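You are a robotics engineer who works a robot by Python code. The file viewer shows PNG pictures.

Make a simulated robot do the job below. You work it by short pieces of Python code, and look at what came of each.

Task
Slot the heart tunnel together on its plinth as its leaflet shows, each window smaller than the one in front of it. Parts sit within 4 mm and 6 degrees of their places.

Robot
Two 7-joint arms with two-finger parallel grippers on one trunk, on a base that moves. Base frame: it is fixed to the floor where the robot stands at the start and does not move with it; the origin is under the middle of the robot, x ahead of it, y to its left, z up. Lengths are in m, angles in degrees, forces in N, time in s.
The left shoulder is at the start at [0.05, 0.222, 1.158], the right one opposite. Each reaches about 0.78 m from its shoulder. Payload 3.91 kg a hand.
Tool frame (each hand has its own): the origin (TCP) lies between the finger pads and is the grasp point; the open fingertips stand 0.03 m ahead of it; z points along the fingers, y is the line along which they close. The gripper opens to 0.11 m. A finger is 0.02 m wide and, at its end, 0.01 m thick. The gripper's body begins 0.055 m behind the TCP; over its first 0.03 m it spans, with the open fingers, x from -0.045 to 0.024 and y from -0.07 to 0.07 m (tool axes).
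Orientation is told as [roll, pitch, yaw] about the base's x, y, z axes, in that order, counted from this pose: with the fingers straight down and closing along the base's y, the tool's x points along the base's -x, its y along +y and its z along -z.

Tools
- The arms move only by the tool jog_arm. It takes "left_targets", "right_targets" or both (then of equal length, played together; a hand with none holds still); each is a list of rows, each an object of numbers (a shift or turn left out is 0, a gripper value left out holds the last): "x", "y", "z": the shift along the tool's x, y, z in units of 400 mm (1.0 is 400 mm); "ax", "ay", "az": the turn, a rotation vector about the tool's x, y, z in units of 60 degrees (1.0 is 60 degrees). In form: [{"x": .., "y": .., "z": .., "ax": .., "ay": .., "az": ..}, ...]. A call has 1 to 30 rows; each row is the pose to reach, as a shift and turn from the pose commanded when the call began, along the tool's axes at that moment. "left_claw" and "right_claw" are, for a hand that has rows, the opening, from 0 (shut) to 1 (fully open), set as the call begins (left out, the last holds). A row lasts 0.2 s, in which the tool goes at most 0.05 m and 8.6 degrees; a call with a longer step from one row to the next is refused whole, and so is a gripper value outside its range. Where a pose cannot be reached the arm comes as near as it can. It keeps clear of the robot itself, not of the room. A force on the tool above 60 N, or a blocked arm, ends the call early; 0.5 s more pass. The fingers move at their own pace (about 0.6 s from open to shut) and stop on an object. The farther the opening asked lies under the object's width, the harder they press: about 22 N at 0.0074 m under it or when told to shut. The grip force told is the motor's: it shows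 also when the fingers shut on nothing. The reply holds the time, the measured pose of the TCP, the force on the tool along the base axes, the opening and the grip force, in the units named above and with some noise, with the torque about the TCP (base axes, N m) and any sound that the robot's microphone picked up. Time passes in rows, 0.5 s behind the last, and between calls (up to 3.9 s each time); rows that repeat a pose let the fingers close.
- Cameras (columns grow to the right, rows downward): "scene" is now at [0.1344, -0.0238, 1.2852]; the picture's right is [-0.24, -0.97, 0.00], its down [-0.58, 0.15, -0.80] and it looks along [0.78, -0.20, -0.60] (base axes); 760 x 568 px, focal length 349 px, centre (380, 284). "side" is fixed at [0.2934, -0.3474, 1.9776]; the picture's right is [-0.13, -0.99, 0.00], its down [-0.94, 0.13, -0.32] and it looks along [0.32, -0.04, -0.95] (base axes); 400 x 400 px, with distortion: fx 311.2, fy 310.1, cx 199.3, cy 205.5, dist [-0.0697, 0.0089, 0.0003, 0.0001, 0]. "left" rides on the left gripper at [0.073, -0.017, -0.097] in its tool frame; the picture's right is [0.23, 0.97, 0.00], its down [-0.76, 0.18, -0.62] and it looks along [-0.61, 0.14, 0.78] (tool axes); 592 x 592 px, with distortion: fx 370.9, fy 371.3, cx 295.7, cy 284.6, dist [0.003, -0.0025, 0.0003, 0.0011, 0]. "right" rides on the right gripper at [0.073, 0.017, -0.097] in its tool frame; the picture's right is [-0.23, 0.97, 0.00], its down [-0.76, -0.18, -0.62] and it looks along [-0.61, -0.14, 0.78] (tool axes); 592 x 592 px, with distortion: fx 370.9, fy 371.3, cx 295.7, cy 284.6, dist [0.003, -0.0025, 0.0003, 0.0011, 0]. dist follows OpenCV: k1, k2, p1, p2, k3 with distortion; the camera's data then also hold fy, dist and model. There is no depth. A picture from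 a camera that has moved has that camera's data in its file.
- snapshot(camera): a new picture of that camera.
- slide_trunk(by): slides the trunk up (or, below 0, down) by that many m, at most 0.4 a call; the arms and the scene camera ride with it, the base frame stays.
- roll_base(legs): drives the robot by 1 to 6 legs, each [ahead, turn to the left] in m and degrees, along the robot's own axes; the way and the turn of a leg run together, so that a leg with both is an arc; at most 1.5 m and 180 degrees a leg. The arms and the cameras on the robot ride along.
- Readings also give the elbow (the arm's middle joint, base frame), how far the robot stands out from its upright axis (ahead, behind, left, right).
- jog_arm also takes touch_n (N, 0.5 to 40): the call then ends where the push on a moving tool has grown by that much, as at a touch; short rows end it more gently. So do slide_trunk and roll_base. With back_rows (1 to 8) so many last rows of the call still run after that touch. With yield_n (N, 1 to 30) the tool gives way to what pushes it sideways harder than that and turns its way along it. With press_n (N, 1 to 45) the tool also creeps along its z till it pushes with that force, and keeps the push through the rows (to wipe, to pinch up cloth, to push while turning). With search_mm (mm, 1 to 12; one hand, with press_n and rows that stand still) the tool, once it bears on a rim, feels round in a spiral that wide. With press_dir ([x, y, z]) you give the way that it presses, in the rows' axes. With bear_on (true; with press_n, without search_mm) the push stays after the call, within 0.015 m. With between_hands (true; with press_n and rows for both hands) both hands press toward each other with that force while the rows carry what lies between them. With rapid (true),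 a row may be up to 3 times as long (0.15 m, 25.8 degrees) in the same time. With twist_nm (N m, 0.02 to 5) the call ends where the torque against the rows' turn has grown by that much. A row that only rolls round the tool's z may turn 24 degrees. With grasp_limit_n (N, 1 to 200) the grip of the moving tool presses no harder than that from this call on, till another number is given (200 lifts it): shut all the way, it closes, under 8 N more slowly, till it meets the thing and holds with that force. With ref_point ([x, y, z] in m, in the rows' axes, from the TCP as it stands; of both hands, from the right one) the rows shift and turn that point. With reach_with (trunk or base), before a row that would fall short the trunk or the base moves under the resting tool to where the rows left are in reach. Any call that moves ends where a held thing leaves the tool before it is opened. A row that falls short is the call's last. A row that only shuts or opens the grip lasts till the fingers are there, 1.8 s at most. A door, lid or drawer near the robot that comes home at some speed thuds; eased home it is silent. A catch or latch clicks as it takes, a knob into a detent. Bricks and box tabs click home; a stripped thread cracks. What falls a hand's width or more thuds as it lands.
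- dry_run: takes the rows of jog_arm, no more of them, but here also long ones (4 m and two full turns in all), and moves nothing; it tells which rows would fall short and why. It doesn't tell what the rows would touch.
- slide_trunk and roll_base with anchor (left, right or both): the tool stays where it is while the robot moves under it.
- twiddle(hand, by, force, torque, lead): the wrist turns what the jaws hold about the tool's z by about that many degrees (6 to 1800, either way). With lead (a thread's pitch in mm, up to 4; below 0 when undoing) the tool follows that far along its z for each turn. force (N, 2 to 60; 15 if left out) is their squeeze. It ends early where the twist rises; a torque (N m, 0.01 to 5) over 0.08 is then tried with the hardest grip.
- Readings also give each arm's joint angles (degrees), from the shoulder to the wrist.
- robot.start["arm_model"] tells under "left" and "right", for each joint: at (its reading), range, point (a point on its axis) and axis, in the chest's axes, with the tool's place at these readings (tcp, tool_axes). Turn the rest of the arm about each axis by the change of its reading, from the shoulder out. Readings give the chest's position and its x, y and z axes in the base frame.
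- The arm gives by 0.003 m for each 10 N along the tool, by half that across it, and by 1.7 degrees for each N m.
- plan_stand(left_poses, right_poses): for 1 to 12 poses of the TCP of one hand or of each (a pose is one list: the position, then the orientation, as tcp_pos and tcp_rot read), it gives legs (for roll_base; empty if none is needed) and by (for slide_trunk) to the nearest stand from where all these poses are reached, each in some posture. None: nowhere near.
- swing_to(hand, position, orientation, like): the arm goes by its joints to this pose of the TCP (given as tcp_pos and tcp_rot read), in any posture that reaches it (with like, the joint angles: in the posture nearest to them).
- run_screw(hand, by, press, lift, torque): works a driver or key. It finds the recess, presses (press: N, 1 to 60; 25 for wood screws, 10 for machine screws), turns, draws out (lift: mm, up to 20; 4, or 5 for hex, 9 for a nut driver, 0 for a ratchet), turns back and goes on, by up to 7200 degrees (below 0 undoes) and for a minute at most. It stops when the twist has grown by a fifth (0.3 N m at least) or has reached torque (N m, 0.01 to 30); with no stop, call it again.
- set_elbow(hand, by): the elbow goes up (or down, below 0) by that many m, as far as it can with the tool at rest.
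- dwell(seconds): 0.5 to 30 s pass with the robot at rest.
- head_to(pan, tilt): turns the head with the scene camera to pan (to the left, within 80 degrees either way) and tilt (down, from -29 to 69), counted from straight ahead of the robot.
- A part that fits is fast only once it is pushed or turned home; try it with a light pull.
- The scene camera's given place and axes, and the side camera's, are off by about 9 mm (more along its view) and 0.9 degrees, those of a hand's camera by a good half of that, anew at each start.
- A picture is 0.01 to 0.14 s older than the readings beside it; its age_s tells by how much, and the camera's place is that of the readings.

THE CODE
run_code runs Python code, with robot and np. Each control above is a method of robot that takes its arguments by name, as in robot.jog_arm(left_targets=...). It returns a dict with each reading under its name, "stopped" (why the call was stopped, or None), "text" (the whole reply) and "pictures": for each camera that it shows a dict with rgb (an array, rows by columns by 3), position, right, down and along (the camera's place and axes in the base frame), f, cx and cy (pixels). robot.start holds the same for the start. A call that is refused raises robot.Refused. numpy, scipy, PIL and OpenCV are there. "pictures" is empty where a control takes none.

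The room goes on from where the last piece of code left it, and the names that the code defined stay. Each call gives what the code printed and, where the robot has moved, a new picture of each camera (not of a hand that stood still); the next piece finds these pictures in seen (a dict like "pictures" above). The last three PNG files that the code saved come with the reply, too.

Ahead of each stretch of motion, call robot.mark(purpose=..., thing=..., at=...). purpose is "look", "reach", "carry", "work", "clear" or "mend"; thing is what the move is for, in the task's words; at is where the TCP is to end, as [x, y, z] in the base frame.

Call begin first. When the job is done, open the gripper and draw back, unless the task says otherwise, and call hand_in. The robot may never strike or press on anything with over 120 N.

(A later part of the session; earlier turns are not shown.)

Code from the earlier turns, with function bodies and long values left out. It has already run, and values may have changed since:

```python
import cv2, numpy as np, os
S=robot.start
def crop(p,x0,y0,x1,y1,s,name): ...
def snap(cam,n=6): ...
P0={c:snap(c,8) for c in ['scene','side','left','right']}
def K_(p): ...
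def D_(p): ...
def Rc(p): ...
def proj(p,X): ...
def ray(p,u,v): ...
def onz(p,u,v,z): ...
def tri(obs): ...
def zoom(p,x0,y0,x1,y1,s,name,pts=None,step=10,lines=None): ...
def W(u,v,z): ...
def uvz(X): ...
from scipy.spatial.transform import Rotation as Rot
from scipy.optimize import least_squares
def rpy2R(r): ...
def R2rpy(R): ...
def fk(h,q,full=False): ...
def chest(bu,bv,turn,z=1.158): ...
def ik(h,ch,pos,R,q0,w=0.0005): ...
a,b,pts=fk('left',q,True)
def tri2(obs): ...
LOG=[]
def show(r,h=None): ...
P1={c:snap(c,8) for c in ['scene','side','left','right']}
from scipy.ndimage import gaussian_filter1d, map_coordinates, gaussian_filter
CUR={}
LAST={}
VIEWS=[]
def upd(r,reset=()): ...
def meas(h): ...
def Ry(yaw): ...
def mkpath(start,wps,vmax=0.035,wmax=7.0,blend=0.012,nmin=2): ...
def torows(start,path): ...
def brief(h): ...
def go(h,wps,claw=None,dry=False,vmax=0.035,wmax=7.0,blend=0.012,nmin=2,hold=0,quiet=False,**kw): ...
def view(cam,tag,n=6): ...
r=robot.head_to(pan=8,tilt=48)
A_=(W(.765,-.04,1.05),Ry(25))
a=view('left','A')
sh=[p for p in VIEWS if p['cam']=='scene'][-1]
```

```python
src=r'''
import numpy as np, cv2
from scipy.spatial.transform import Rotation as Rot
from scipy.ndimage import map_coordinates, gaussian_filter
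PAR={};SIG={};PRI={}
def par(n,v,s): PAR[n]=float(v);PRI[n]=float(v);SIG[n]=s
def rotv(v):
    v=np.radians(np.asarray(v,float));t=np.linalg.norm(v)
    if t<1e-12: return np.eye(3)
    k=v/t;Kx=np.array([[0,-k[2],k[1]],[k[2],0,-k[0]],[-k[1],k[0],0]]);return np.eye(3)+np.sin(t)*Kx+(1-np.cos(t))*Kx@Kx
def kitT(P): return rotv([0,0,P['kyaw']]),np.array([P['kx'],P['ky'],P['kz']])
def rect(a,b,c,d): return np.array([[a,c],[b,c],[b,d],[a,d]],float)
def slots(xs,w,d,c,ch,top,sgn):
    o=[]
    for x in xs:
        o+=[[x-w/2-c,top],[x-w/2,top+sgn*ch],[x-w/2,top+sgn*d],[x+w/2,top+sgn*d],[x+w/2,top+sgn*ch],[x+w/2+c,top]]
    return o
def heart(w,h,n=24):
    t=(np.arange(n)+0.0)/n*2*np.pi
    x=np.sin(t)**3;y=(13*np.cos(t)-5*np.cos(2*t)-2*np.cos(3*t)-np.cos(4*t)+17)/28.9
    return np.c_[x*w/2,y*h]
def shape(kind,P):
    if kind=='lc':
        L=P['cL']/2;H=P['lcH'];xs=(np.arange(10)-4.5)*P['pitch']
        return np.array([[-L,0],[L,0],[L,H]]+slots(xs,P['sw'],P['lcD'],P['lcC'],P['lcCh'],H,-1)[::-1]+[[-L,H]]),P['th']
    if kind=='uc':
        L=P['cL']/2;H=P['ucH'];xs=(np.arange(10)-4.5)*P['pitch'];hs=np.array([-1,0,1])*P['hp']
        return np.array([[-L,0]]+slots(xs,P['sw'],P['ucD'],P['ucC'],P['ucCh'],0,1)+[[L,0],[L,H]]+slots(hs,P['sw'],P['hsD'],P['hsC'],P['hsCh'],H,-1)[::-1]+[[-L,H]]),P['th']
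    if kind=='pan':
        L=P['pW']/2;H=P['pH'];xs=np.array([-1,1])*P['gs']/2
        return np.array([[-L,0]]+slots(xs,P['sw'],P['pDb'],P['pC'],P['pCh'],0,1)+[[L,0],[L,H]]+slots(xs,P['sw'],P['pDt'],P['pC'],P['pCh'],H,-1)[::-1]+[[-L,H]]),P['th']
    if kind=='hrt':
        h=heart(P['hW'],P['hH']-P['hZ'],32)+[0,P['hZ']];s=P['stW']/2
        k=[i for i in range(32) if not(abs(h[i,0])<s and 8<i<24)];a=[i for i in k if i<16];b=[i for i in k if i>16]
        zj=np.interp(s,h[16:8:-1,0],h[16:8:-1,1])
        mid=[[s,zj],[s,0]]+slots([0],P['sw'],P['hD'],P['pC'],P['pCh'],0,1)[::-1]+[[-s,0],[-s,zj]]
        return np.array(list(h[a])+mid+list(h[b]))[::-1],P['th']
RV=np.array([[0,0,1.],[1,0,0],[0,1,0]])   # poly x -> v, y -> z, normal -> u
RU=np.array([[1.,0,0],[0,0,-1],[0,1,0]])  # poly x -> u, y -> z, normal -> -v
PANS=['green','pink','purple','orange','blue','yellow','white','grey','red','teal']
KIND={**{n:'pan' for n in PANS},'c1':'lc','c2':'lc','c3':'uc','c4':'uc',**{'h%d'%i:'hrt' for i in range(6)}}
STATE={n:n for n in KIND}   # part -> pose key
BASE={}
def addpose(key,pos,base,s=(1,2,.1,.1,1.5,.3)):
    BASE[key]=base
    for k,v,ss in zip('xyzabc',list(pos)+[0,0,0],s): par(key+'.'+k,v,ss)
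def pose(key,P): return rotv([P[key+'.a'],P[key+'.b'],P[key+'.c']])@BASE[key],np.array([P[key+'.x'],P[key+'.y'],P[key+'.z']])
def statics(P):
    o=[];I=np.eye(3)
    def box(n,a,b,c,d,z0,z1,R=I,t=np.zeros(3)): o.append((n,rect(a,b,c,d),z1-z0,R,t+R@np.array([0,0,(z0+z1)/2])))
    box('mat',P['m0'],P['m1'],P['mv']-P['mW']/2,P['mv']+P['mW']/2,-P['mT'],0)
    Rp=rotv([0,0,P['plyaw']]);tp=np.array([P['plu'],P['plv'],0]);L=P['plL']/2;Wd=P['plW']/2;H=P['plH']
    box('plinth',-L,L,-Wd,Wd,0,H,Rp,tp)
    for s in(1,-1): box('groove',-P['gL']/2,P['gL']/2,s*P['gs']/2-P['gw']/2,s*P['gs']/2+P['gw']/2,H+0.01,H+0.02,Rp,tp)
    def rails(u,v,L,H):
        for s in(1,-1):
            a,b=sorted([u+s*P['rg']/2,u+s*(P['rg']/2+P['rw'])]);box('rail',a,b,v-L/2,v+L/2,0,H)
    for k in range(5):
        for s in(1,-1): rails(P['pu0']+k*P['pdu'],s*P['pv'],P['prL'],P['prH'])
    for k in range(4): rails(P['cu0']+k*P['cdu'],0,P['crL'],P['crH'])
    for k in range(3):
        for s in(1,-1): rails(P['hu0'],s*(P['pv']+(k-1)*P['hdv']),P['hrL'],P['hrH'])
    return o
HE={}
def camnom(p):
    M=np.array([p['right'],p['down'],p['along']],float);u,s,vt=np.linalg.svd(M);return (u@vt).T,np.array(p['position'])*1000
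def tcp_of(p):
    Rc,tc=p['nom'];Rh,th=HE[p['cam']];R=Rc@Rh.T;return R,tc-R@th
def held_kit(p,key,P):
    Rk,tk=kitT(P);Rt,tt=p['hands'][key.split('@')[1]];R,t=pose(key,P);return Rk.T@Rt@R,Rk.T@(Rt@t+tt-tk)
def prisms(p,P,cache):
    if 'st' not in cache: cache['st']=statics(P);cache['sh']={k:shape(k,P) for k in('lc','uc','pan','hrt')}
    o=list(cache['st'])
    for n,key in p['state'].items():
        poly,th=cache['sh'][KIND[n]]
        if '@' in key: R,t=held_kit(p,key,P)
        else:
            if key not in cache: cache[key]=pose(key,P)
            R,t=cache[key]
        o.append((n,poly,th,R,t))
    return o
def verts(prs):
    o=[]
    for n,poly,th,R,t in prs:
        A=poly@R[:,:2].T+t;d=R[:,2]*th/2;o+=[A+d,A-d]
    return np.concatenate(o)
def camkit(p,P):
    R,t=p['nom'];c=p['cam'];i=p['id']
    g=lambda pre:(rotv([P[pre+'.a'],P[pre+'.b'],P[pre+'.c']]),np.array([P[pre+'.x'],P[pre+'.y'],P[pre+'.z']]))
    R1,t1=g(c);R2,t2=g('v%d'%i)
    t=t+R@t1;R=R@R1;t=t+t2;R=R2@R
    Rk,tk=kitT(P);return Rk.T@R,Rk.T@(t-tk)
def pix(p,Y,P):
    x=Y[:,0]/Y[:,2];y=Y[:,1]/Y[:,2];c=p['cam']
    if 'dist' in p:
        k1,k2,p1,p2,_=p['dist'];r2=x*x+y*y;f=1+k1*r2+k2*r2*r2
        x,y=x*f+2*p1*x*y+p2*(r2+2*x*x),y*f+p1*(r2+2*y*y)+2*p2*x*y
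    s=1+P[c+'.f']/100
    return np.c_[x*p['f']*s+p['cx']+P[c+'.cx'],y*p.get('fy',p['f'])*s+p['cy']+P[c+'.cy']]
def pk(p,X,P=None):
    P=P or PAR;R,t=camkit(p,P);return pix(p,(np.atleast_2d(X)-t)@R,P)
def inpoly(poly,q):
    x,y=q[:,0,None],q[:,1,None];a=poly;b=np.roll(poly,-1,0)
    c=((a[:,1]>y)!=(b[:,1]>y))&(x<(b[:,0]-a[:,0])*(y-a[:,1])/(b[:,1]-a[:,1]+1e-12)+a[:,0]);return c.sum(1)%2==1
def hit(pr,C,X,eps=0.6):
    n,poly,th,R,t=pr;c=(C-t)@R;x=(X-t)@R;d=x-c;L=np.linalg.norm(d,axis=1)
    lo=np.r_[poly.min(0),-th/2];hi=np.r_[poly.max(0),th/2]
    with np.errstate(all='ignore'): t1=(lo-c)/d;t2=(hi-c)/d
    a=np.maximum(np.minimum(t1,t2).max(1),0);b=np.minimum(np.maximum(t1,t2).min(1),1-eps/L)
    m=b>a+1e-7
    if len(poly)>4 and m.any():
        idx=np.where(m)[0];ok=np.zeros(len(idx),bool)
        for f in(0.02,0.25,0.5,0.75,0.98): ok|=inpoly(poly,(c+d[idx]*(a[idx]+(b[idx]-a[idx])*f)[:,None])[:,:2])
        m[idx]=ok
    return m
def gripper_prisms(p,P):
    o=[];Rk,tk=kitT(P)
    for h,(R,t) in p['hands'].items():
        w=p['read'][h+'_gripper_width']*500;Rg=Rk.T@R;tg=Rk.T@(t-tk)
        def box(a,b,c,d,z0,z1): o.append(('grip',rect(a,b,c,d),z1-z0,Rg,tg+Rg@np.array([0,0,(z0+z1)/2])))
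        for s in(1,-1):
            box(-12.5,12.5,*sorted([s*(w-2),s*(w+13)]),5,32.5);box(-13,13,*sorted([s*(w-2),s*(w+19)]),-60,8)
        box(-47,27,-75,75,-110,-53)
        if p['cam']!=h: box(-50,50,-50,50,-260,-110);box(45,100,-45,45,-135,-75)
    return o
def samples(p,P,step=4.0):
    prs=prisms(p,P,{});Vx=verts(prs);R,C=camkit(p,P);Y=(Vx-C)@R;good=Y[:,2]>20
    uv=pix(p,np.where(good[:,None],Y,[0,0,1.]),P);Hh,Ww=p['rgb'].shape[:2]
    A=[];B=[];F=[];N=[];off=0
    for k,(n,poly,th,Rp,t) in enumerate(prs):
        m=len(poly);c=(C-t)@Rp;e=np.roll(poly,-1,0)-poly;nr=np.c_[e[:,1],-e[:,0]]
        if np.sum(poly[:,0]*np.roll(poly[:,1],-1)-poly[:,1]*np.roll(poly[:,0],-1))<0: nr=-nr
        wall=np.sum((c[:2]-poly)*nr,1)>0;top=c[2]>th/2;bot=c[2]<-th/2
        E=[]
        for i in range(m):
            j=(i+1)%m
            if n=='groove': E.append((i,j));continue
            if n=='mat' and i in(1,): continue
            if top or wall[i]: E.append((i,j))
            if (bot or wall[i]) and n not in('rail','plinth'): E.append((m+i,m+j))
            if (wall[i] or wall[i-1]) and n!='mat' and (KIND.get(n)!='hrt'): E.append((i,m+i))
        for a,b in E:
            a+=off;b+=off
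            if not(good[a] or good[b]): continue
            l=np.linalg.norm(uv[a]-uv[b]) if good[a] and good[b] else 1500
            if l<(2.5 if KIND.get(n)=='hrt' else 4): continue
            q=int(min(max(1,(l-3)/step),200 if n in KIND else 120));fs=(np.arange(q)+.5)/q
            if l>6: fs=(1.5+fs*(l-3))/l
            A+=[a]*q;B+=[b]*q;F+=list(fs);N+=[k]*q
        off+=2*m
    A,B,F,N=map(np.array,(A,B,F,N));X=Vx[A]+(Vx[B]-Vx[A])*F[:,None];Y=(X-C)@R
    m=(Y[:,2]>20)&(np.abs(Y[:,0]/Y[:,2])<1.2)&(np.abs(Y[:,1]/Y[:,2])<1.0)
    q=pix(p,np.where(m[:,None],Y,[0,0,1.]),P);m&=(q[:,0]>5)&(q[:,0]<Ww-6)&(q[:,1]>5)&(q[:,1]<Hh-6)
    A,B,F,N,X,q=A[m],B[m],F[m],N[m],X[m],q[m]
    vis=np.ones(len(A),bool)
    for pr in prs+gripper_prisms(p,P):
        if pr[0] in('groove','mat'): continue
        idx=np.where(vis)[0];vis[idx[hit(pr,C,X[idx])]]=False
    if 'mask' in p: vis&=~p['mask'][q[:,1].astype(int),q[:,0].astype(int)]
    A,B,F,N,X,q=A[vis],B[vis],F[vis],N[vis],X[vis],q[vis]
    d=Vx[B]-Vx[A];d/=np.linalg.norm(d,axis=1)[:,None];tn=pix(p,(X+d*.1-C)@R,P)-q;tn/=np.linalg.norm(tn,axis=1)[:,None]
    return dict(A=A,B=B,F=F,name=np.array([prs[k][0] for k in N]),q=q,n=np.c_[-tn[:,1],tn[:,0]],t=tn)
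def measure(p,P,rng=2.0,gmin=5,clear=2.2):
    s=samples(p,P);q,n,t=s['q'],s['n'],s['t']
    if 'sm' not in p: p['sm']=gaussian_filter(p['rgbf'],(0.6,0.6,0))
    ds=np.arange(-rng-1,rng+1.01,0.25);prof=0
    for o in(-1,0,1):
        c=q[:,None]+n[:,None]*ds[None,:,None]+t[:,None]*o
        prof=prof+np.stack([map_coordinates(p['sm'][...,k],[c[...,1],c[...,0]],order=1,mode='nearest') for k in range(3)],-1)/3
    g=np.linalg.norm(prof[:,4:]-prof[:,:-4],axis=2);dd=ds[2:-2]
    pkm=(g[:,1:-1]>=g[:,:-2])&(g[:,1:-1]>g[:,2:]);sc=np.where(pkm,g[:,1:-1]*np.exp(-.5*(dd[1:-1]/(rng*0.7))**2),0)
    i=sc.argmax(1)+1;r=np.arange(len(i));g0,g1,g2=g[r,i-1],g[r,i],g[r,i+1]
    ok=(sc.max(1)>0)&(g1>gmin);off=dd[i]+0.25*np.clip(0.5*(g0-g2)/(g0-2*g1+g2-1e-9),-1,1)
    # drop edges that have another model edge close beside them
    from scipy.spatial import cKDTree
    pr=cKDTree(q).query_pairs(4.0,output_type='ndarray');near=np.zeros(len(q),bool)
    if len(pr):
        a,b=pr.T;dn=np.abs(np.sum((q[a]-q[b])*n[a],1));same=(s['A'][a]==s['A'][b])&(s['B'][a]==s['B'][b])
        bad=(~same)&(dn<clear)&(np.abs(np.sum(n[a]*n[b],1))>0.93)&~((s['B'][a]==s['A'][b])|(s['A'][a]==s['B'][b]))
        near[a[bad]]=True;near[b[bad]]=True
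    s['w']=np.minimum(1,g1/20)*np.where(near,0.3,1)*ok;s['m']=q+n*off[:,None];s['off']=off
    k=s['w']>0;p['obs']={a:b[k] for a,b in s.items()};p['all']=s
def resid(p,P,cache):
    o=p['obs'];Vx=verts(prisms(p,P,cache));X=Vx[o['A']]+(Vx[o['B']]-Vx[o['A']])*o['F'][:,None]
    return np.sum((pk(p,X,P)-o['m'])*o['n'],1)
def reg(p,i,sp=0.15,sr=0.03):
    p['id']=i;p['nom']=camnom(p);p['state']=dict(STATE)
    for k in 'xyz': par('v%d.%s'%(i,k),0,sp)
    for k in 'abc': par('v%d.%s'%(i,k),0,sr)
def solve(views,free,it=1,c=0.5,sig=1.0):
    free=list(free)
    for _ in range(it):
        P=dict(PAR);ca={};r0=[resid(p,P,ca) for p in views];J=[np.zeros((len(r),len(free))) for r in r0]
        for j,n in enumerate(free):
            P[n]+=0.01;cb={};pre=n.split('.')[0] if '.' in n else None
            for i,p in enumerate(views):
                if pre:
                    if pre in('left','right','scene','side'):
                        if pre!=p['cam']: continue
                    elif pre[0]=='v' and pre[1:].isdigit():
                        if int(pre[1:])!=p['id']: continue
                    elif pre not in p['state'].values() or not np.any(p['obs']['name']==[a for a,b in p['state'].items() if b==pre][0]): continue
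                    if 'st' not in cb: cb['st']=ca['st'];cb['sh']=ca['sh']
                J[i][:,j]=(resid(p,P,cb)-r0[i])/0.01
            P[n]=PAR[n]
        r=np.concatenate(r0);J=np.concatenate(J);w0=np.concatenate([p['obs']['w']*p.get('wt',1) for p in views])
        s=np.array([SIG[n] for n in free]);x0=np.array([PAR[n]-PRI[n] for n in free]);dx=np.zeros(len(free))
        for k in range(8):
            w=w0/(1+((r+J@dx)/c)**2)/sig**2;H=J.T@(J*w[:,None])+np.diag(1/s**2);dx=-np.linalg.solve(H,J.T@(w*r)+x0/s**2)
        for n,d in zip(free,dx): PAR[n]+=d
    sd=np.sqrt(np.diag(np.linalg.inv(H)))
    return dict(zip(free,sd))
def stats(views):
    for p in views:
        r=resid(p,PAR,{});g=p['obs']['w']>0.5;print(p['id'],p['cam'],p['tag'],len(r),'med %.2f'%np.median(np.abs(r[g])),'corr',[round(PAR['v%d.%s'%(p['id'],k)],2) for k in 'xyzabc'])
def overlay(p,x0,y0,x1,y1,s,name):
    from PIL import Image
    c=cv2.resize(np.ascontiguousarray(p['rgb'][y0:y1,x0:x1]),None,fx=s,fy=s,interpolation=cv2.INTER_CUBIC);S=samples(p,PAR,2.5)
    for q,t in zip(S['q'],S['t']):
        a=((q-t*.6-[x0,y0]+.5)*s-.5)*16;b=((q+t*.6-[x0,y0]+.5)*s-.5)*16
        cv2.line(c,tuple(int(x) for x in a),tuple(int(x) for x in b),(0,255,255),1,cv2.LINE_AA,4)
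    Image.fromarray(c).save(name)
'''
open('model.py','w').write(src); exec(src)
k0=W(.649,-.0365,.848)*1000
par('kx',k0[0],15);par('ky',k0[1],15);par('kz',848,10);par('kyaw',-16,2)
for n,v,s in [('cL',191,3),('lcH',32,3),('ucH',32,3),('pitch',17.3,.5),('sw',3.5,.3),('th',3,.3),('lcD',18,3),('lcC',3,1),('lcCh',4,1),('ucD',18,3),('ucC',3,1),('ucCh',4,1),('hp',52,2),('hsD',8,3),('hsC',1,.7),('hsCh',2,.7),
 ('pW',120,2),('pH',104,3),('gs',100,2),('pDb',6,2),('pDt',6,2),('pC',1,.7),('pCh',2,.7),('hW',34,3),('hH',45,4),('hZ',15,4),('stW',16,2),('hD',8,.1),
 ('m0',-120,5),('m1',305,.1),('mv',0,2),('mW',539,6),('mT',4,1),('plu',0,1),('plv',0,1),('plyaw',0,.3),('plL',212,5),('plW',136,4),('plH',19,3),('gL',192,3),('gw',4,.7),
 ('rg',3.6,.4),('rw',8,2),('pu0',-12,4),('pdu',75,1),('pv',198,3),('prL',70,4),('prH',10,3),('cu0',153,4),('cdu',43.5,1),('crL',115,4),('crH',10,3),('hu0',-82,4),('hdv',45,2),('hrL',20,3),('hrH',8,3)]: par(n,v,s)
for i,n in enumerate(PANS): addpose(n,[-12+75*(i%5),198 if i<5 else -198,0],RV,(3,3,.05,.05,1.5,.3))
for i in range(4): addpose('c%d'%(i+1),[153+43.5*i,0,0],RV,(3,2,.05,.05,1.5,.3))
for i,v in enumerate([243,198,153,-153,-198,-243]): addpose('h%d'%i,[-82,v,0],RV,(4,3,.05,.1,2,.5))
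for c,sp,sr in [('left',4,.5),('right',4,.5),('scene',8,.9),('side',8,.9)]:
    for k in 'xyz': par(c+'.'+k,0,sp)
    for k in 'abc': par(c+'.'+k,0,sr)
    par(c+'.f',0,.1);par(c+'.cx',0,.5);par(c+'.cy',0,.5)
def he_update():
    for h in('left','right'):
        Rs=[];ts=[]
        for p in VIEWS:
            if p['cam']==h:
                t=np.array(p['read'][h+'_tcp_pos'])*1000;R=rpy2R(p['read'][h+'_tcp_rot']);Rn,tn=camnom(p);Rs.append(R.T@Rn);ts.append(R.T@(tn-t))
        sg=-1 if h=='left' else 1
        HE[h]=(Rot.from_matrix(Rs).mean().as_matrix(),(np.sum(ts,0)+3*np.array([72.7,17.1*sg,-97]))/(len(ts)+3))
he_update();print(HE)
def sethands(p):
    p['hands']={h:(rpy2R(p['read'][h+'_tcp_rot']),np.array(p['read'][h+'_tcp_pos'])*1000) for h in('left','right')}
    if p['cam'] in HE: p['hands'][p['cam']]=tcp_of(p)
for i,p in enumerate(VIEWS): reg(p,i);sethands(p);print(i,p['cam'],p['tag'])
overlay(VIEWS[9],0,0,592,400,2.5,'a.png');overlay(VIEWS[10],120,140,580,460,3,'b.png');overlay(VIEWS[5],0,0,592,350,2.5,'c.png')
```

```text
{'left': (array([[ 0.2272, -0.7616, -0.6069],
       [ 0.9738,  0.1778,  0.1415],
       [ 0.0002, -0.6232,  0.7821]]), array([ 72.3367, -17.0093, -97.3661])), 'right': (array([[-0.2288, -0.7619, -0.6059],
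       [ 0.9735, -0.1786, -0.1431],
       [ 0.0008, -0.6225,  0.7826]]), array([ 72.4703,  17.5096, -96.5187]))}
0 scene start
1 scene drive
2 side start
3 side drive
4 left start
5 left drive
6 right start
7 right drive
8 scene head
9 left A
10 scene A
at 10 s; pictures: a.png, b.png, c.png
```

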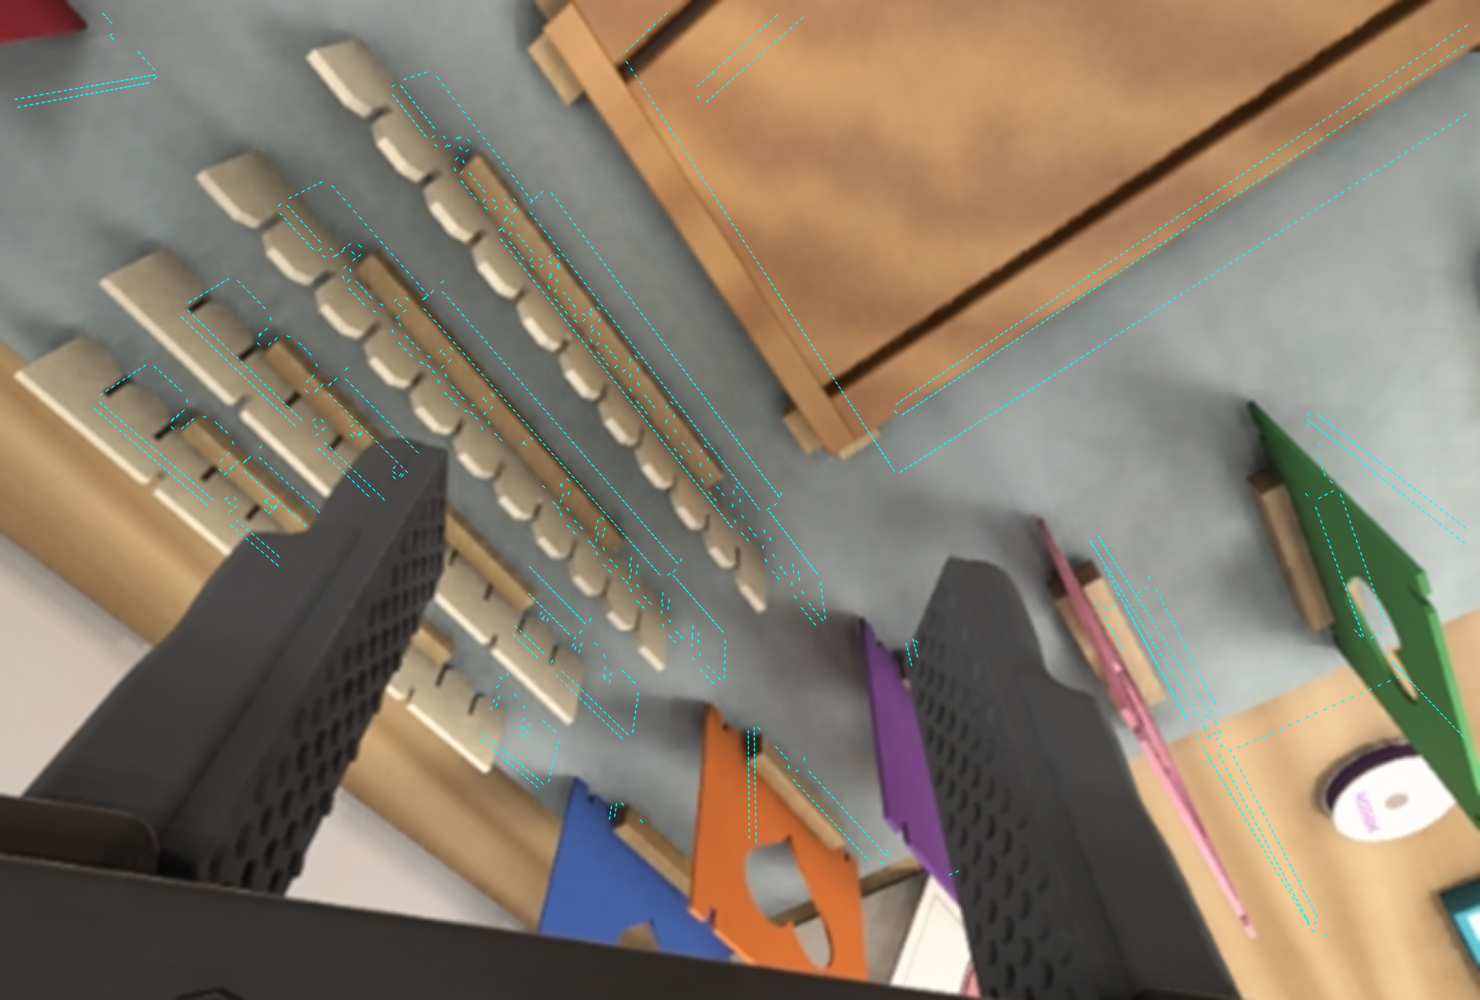

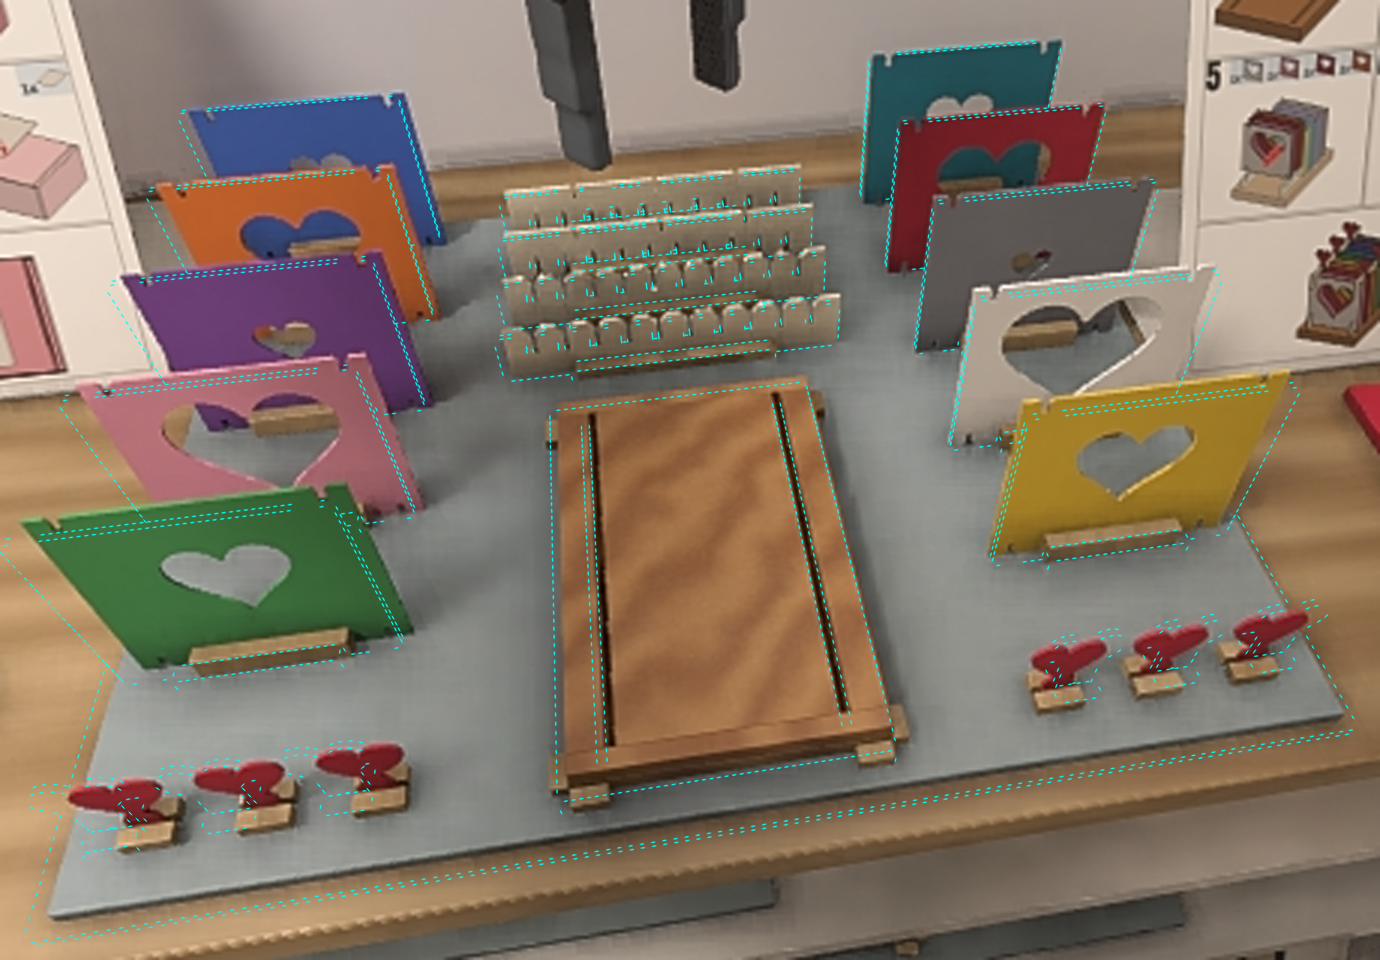

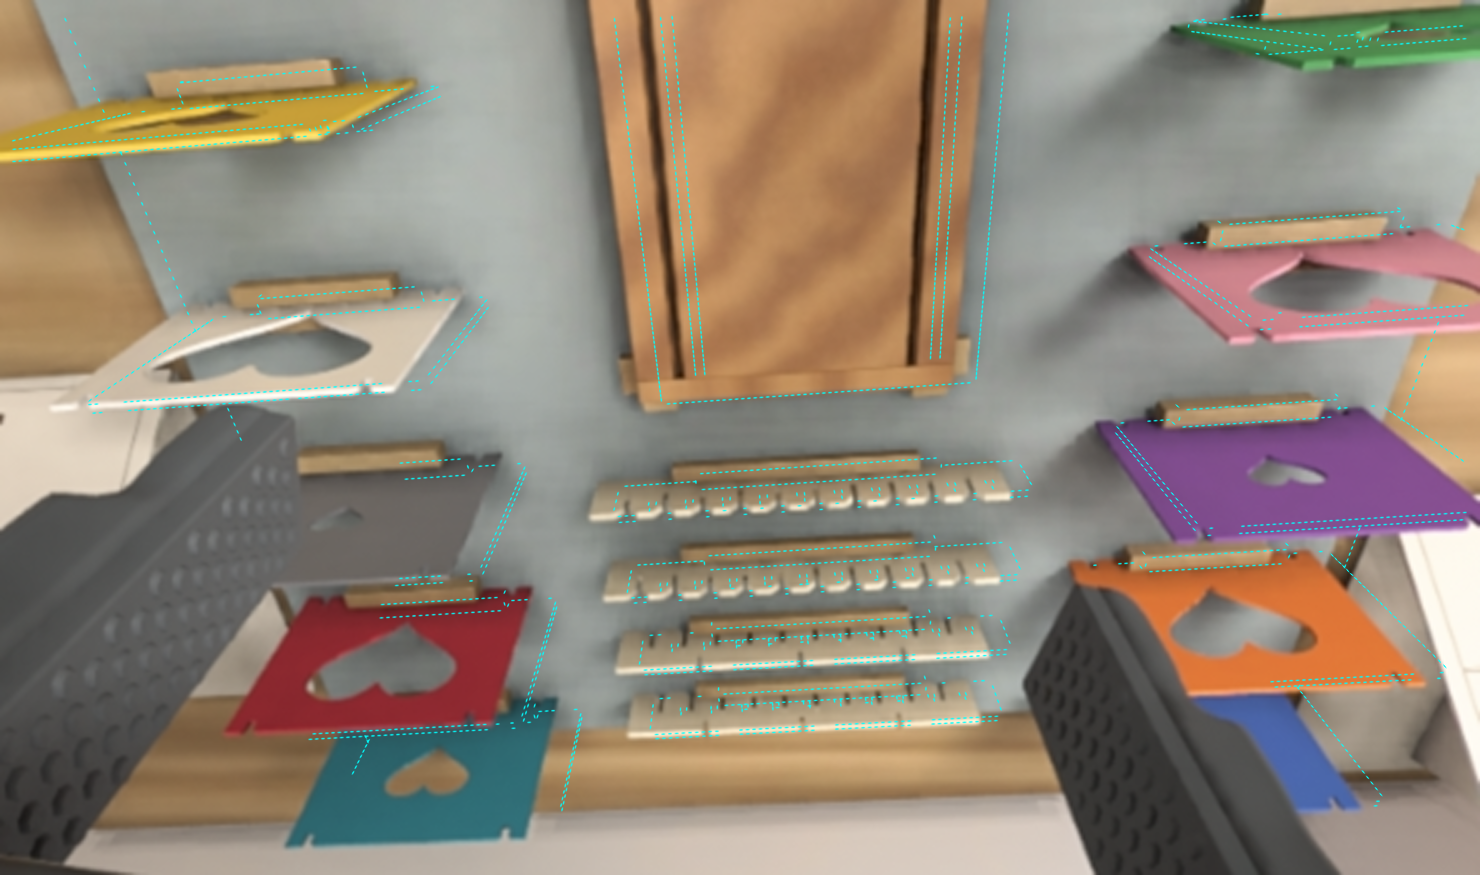

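```python
def npt(n,P):
    if n[0]=='g' and len(n)==3: return np.array([P['gL']/2*(1 if n[2]=='B' else -1),P['gs']/2*(1 if n[1]=='L' else -1),P['plH']])
    if n[:3]=='mat': return np.array([P['m0'],P['mW']/2*(1 if n[-1]=='L' else -1),0])
    s=1 if n[-1]=='L' else -1;b=n[:-2]
    if b[0]=='c': return np.array([P['cu0']+P['cdu']*(int(b[1])-1),s*P['cL']/2,P['lcH']])
    i=PANS.index(b);return np.array([P['pu0']+P['pdu']*(i%5),P['pv']*(1 if i<5 else -1)+s*P['pW']/2,P['pH']*(n[-2]=='T')])
CL={9:dict(gRB=(250,28.5),gLB=(331,156.5),c1TR=(123.7,20.5),c1TL=(305,243),c2TR=(80,69),c2TL=(264.5,266.5),c3TR=(41.5,112),c3TL=(229,288),c4TR=(7.5,149),c4TL=(195.5,307.5),greenBR=(500.3,160.5),pinkBR=(416,207.5),purpleBR=(344.5,247),orangeBR=(283.5,281.5),blueBR=(230.5,311),pinkTL=(501,373.5),greenTR=(569.5,230)),
5:dict(gRB=(271.3,151),gLB=(364.3,145.7),c1TR=(235.5,206.7),c1TL=(404,198),c4TR=(250.7,293.5),c4TL=(391.7,288),tealTL=(211,335),tealTR=(114.5,338.5),redTL=(195.5,289),redTR=(90.5,292.5),whiteTL=(158,155.5),whiteTR=(21,163),yellowBL=(166,32.3),greenBR=(469,11),pinkBR=(452,99.5),purpleBR=(438.5,169.5),orangeTL=(570,273.5),blueTL=(544,323)),
10:dict(gLF=(323,388),gRF=(401,377),gLB=(317.3,278),gRB=(378.3,271.3),matFL=(136,444),matFR=(567,378),greenTL=(126.5,312.5),greenTR=(235,300.5),yellowTL=(460.5,272.7),yellowTR=(549.3,263),blueTL=(183.5,176),tealTR=(473.5,153.5),c1TL=(288.5,251),c1TR=(399.5,238)),
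6:dict(matFR=(126,172),gRF=(335.3,216.5),gLF=(426.5,221.7),yellowTL=(243,326.7),yellowBL=(252.5,263)),
4:dict(matFL=(275.3,197),gLF=(74.5,128.3),greenTR=(111.5,269.5),greenTL=(218,310.5),greenBR=(144,217.3),greenBL=(231,255),pinkTR=(97,313.7),purpleTR=(86,349)),
7:dict(matFR=(335,58),yellowBL=(519,93),yellowBR=(393,157)),
1:dict(gRB=(263.3,369.7),c1TL=(150.7,377.3),c1TR=(279.3,329.3),c4TL=(145.5,323.5),c4TR=(257.3,288.3),matFR=(467,418)),
0:{k.replace('yel','yellow'):v[0] for k,v in pts.items()},2:{k.replace('yel','yellow'):v[1] for k,v in pts.items()}}
CAMP=[c+'.'+k for c in('left','right','scene','side') for k in 'xyzabc']
fr=['kx','ky','kz','kyaw','gL','gs','plH','m0','mW','cu0','cdu','cL','lcH','pu0','pdu','pv','pW','pH']+CAMP
def f(x,pr=False):
    P=dict(PAR);P.update(zip(fr,x));o=[]
    for i,d in CL.items():
        e=pk(VIEWS[i],np.array([npt(n,P) for n in d]),P)-np.array(list(d.values()));o+=list(e.ravel()/0.7)
        if pr: print(i,np.abs(e).mean().round(2),np.abs(e).max().round(2))
    return np.r_[o,[(P[n]-PRI[n])/SIG[n] for n in fr]]
s=least_squares(f,[PAR[n] for n in fr],loss='soft_l1');f(s.x,True);PAR.update(zip(fr,s.x))
sdv=np.sqrt(np.diag(np.linalg.inv(s.jac.T@s.jac)))
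print({n:(round(PAR[n],2),round(d,2)) for n,d in zip(fr,sdv)})
def setv(n,v): PAR[n]=PRI[n]=float(v)
for i,n in enumerate(PANS): setv(n+'.x',PAR['pu0']+PAR['pdu']*(i%5));setv(n+'.y',PAR['pv']*(1 if i<5 else -1))
for i in range(4): setv('c%d.x'%(i+1),PAR['cu0']+PAR['cdu']*i)
setv('ucH',PAR['lcH']);setv('pitch',PAR['cL']/11)
overlay(VIEWS[9],0,0,592,400,2.5,'a.png');overlay(VIEWS[10],120,140,580,460,3,'b.png');overlay(VIEWS[5],0,0,592,350,2.5,'c.png')
```

```text
Traceback (most recent call last):
  File "code13", line 15, in <module>
    0:{k.replace('yel','yellow'):v[0] for k,v in pts.items()},2:{k.replace('yel','yellow'):v[1] for k,v in pts.items()}}
                                                 ^^^^^^^^^
AttributeError: 'list' object has no attribute 'items'
at 10 s; pictures: none, as the robot has not moved
```

```python
PT0={'matFL':((257,351),(75.5,247.5)),'matFR':((580.3,358.5),(221,270.5)),
'gLF':((387,334),(133.7,249)),'gRF':((445,335.5),(161,253)),'gLB':((388.5,270.7),(144.7,200)),'gRB':((435,272),(170.3,204.5)),
'greenTL':((270,262),(76,211.3)),'greenTR':((337.8,263),(110,216.5)),'greenBR':((341.5,310.3),(116.3,225.7)),
'yellowTL':((497,265.5),(189,228.5)),'yellowTR':((567.5,267.3),(224.3,233.5)),'yellowBL':((486.7,313.5),(189.5,237.3)),'yellowBR':((551,315),(222,242)),
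'blueTL':((304.5,195.8),(98,138)),'blueTR':((353.5,196.5),(129,142.3)),'blueBR':((355.5,235.7),(133.7,156.3)),
'c1TL':((369,250.7),(135.5,183.3)),'c1TR':((454.3,251.7),(185.3,190.5)),'c4TL':((371.5,223.7),(142.7,153.5)),'c4TR':((447,225),(191,160))}
CL={9:dict(gRB=(250,28.5),gLB=(331,156.5),c1TR=(123.7,20.5),c1TL=(305,243),c2TR=(80,69),c2TL=(264.5,266.5),c3TR=(41.5,112),c3TL=(229,288),c4TR=(7.5,149),c4TL=(195.5,307.5),greenBR=(500.3,160.5),pinkBR=(416,207.5),purpleBR=(344.5,247),orangeBR=(283.5,281.5),blueBR=(230.5,311),pinkTL=(501,373.5),greenTR=(569.5,230)),
5:dict(gRB=(271.3,151),gLB=(364.3,145.7),c1TR=(235.5,206.7),c1TL=(404,198),c4TR=(250.7,293.5),c4TL=(391.7,288),tealTL=(211,335),tealTR=(114.5,338.5),redTL=(195.5,289),redTR=(90.5,292.5),whiteTL=(158,155.5),whiteTR=(21,163),yellowBL=(166,32.3),greenBR=(469,11),pinkBR=(452,99.5),purpleBR=(438.5,169.5),orangeTL=(570,273.5),blueTL=(544,323)),
10:dict(gLF=(323,388),gRF=(401,377),gLB=(317.3,278),gRB=(378.3,271.3),matFL=(136,444),matFR=(567,378),greenTL=(126.5,312.5),greenTR=(235,300.5),yellowTL=(460.5,272.7),yellowTR=(549.3,263),blueTL=(183.5,176),tealTR=(473.5,153.5),c1TL=(288.5,251),c1TR=(399.5,238)),
6:dict(matFR=(126,172),gRF=(335.3,216.5),gLF=(426.5,221.7),yellowTL=(243,326.7),yellowBL=(252.5,263)),
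4:dict(matFL=(275.3,197),gLF=(74.5,128.3),greenTR=(111.5,269.5),greenTL=(218,310.5),greenBR=(144,217.3),greenBL=(231,255),pinkTR=(97,313.7),purpleTR=(86,349)),
7:dict(matFR=(335,58),yellowBL=(519,93),yellowBR=(393,157)),
1:dict(gRB=(263.3,369.7),c1TL=(150.7,377.3),c1TR=(279.3,329.3),c4TL=(145.5,323.5),c4TR=(257.3,288.3),matFR=(467,418)),
0:{k:v[0] for k,v in PT0.items()},2:{k:v[1] for k,v in PT0.items()}}
CAMP=[c+'.'+k for c in('left','right','scene','side') for k in 'xyzabc']
fr=['kx','ky','kz','kyaw','gL','gs','plH','m0','mW','cu0','cdu','cL','lcH','pu0','pdu','pv','pW','pH']+CAMP
def f(x,pr=False):
    P=dict(PAR);P.update(zip(fr,x));o=[]
    for i,d in CL.items():
        e=pk(VIEWS[i],np.array([npt(n,P) for n in d]),P)-np.array(list(d.values()));o+=list(e.ravel()/0.7)
        if pr: print(i,np.abs(e).mean().round(2),np.abs(e).max().round(2))
    return np.r_[o,[(P[n]-PRI[n])/SIG[n] for n in fr]]
s=least_squares(f,[PAR[n] for n in fr],loss='soft_l1');f(s.x,True);PAR.update(zip(fr,map(float,s.x)))
sdv=np.sqrt(np.diag(np.linalg.inv(s.jac.T@s.jac)))
def pp(sd_): print('  '.join(f"{n}={PAR[n]:.2f}±{d:.2f}" for n,d in sd_.items()))
pp(dict(zip(fr,sdv)))
def setv(n,v): PAR[n]=PRI[n]=float(v)
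for i,n in enumerate(PANS): setv(n+'.x',PAR['pu0']+PAR['pdu']*(i%5));setv(n+'.y',PAR['pv']*(1 if i<5 else -1))
for i in range(4): setv('c%d.x'%(i+1),PAR['cu0']+PAR['cdu']*i)
setv('ucH',PAR['lcH']);setv('pitch',PAR['cL']/11)
overlay(VIEWS[9],0,0,592,400,2.5,'a.png');overlay(VIEWS[10],120,140,580,460,3,'b.png');overlay(VIEWS[5],0,0,592,350,2.5,'c.png')
```

```text
9 0.7 6.81
5 0.57 2.01
10 0.5 1.55
6 0.49 0.9
4 0.39 0.88
7 0.79 1.33
1 0.24 0.39
0 0.31 1.69
2 0.31 1.22
kx=624.74±0.71  ky=-221.03±0.46  kz=829.01±2.94  kyaw=-16.81±0.07  gL=195.07±0.66  gs=101.50±0.49  plH=19.62±0.95  m0=-125.07±0.73  mW=556.30±1.14  cu0=155.00±0.73  cdu=44.89±0.24  cL=195.66±0.76  lcH=35.43±1.10  pu0=-13.85±0.56  pdu=76.07±0.17  pv=204.18±0.31  pW=122.30±0.44  pH=111.78±0.57  left.x=6.30±1.15  left.y=-4.12±2.09  left.z=8.50±2.31  left.a=-1.07±0.13  left.b=-0.28±0.14  left.c=-0.06±0.07  right.x=2.51±2.53  right.y=1.91±3.06  right.z=-15.13±2.72  right.a=-0.27±0.41  right.b=-0.53±0.32  right.c=-0.01±0.16  scene.x=-1.76±1.26  scene.y=5.57±2.12  scene.z=-8.55±2.04  scene.a=-0.05±0.12  scene.b=0.52±0.10  scene.c=0.43±0.07  side.x=-1.34±6.76  side.y=2.83±6.74  side.z=-6.11±4.61  side.a=0.52±0.32  side.b=0.37±0.33  side.c=0.21±0.19
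at 10 s; pictures: a.png, b.png, c.png
```

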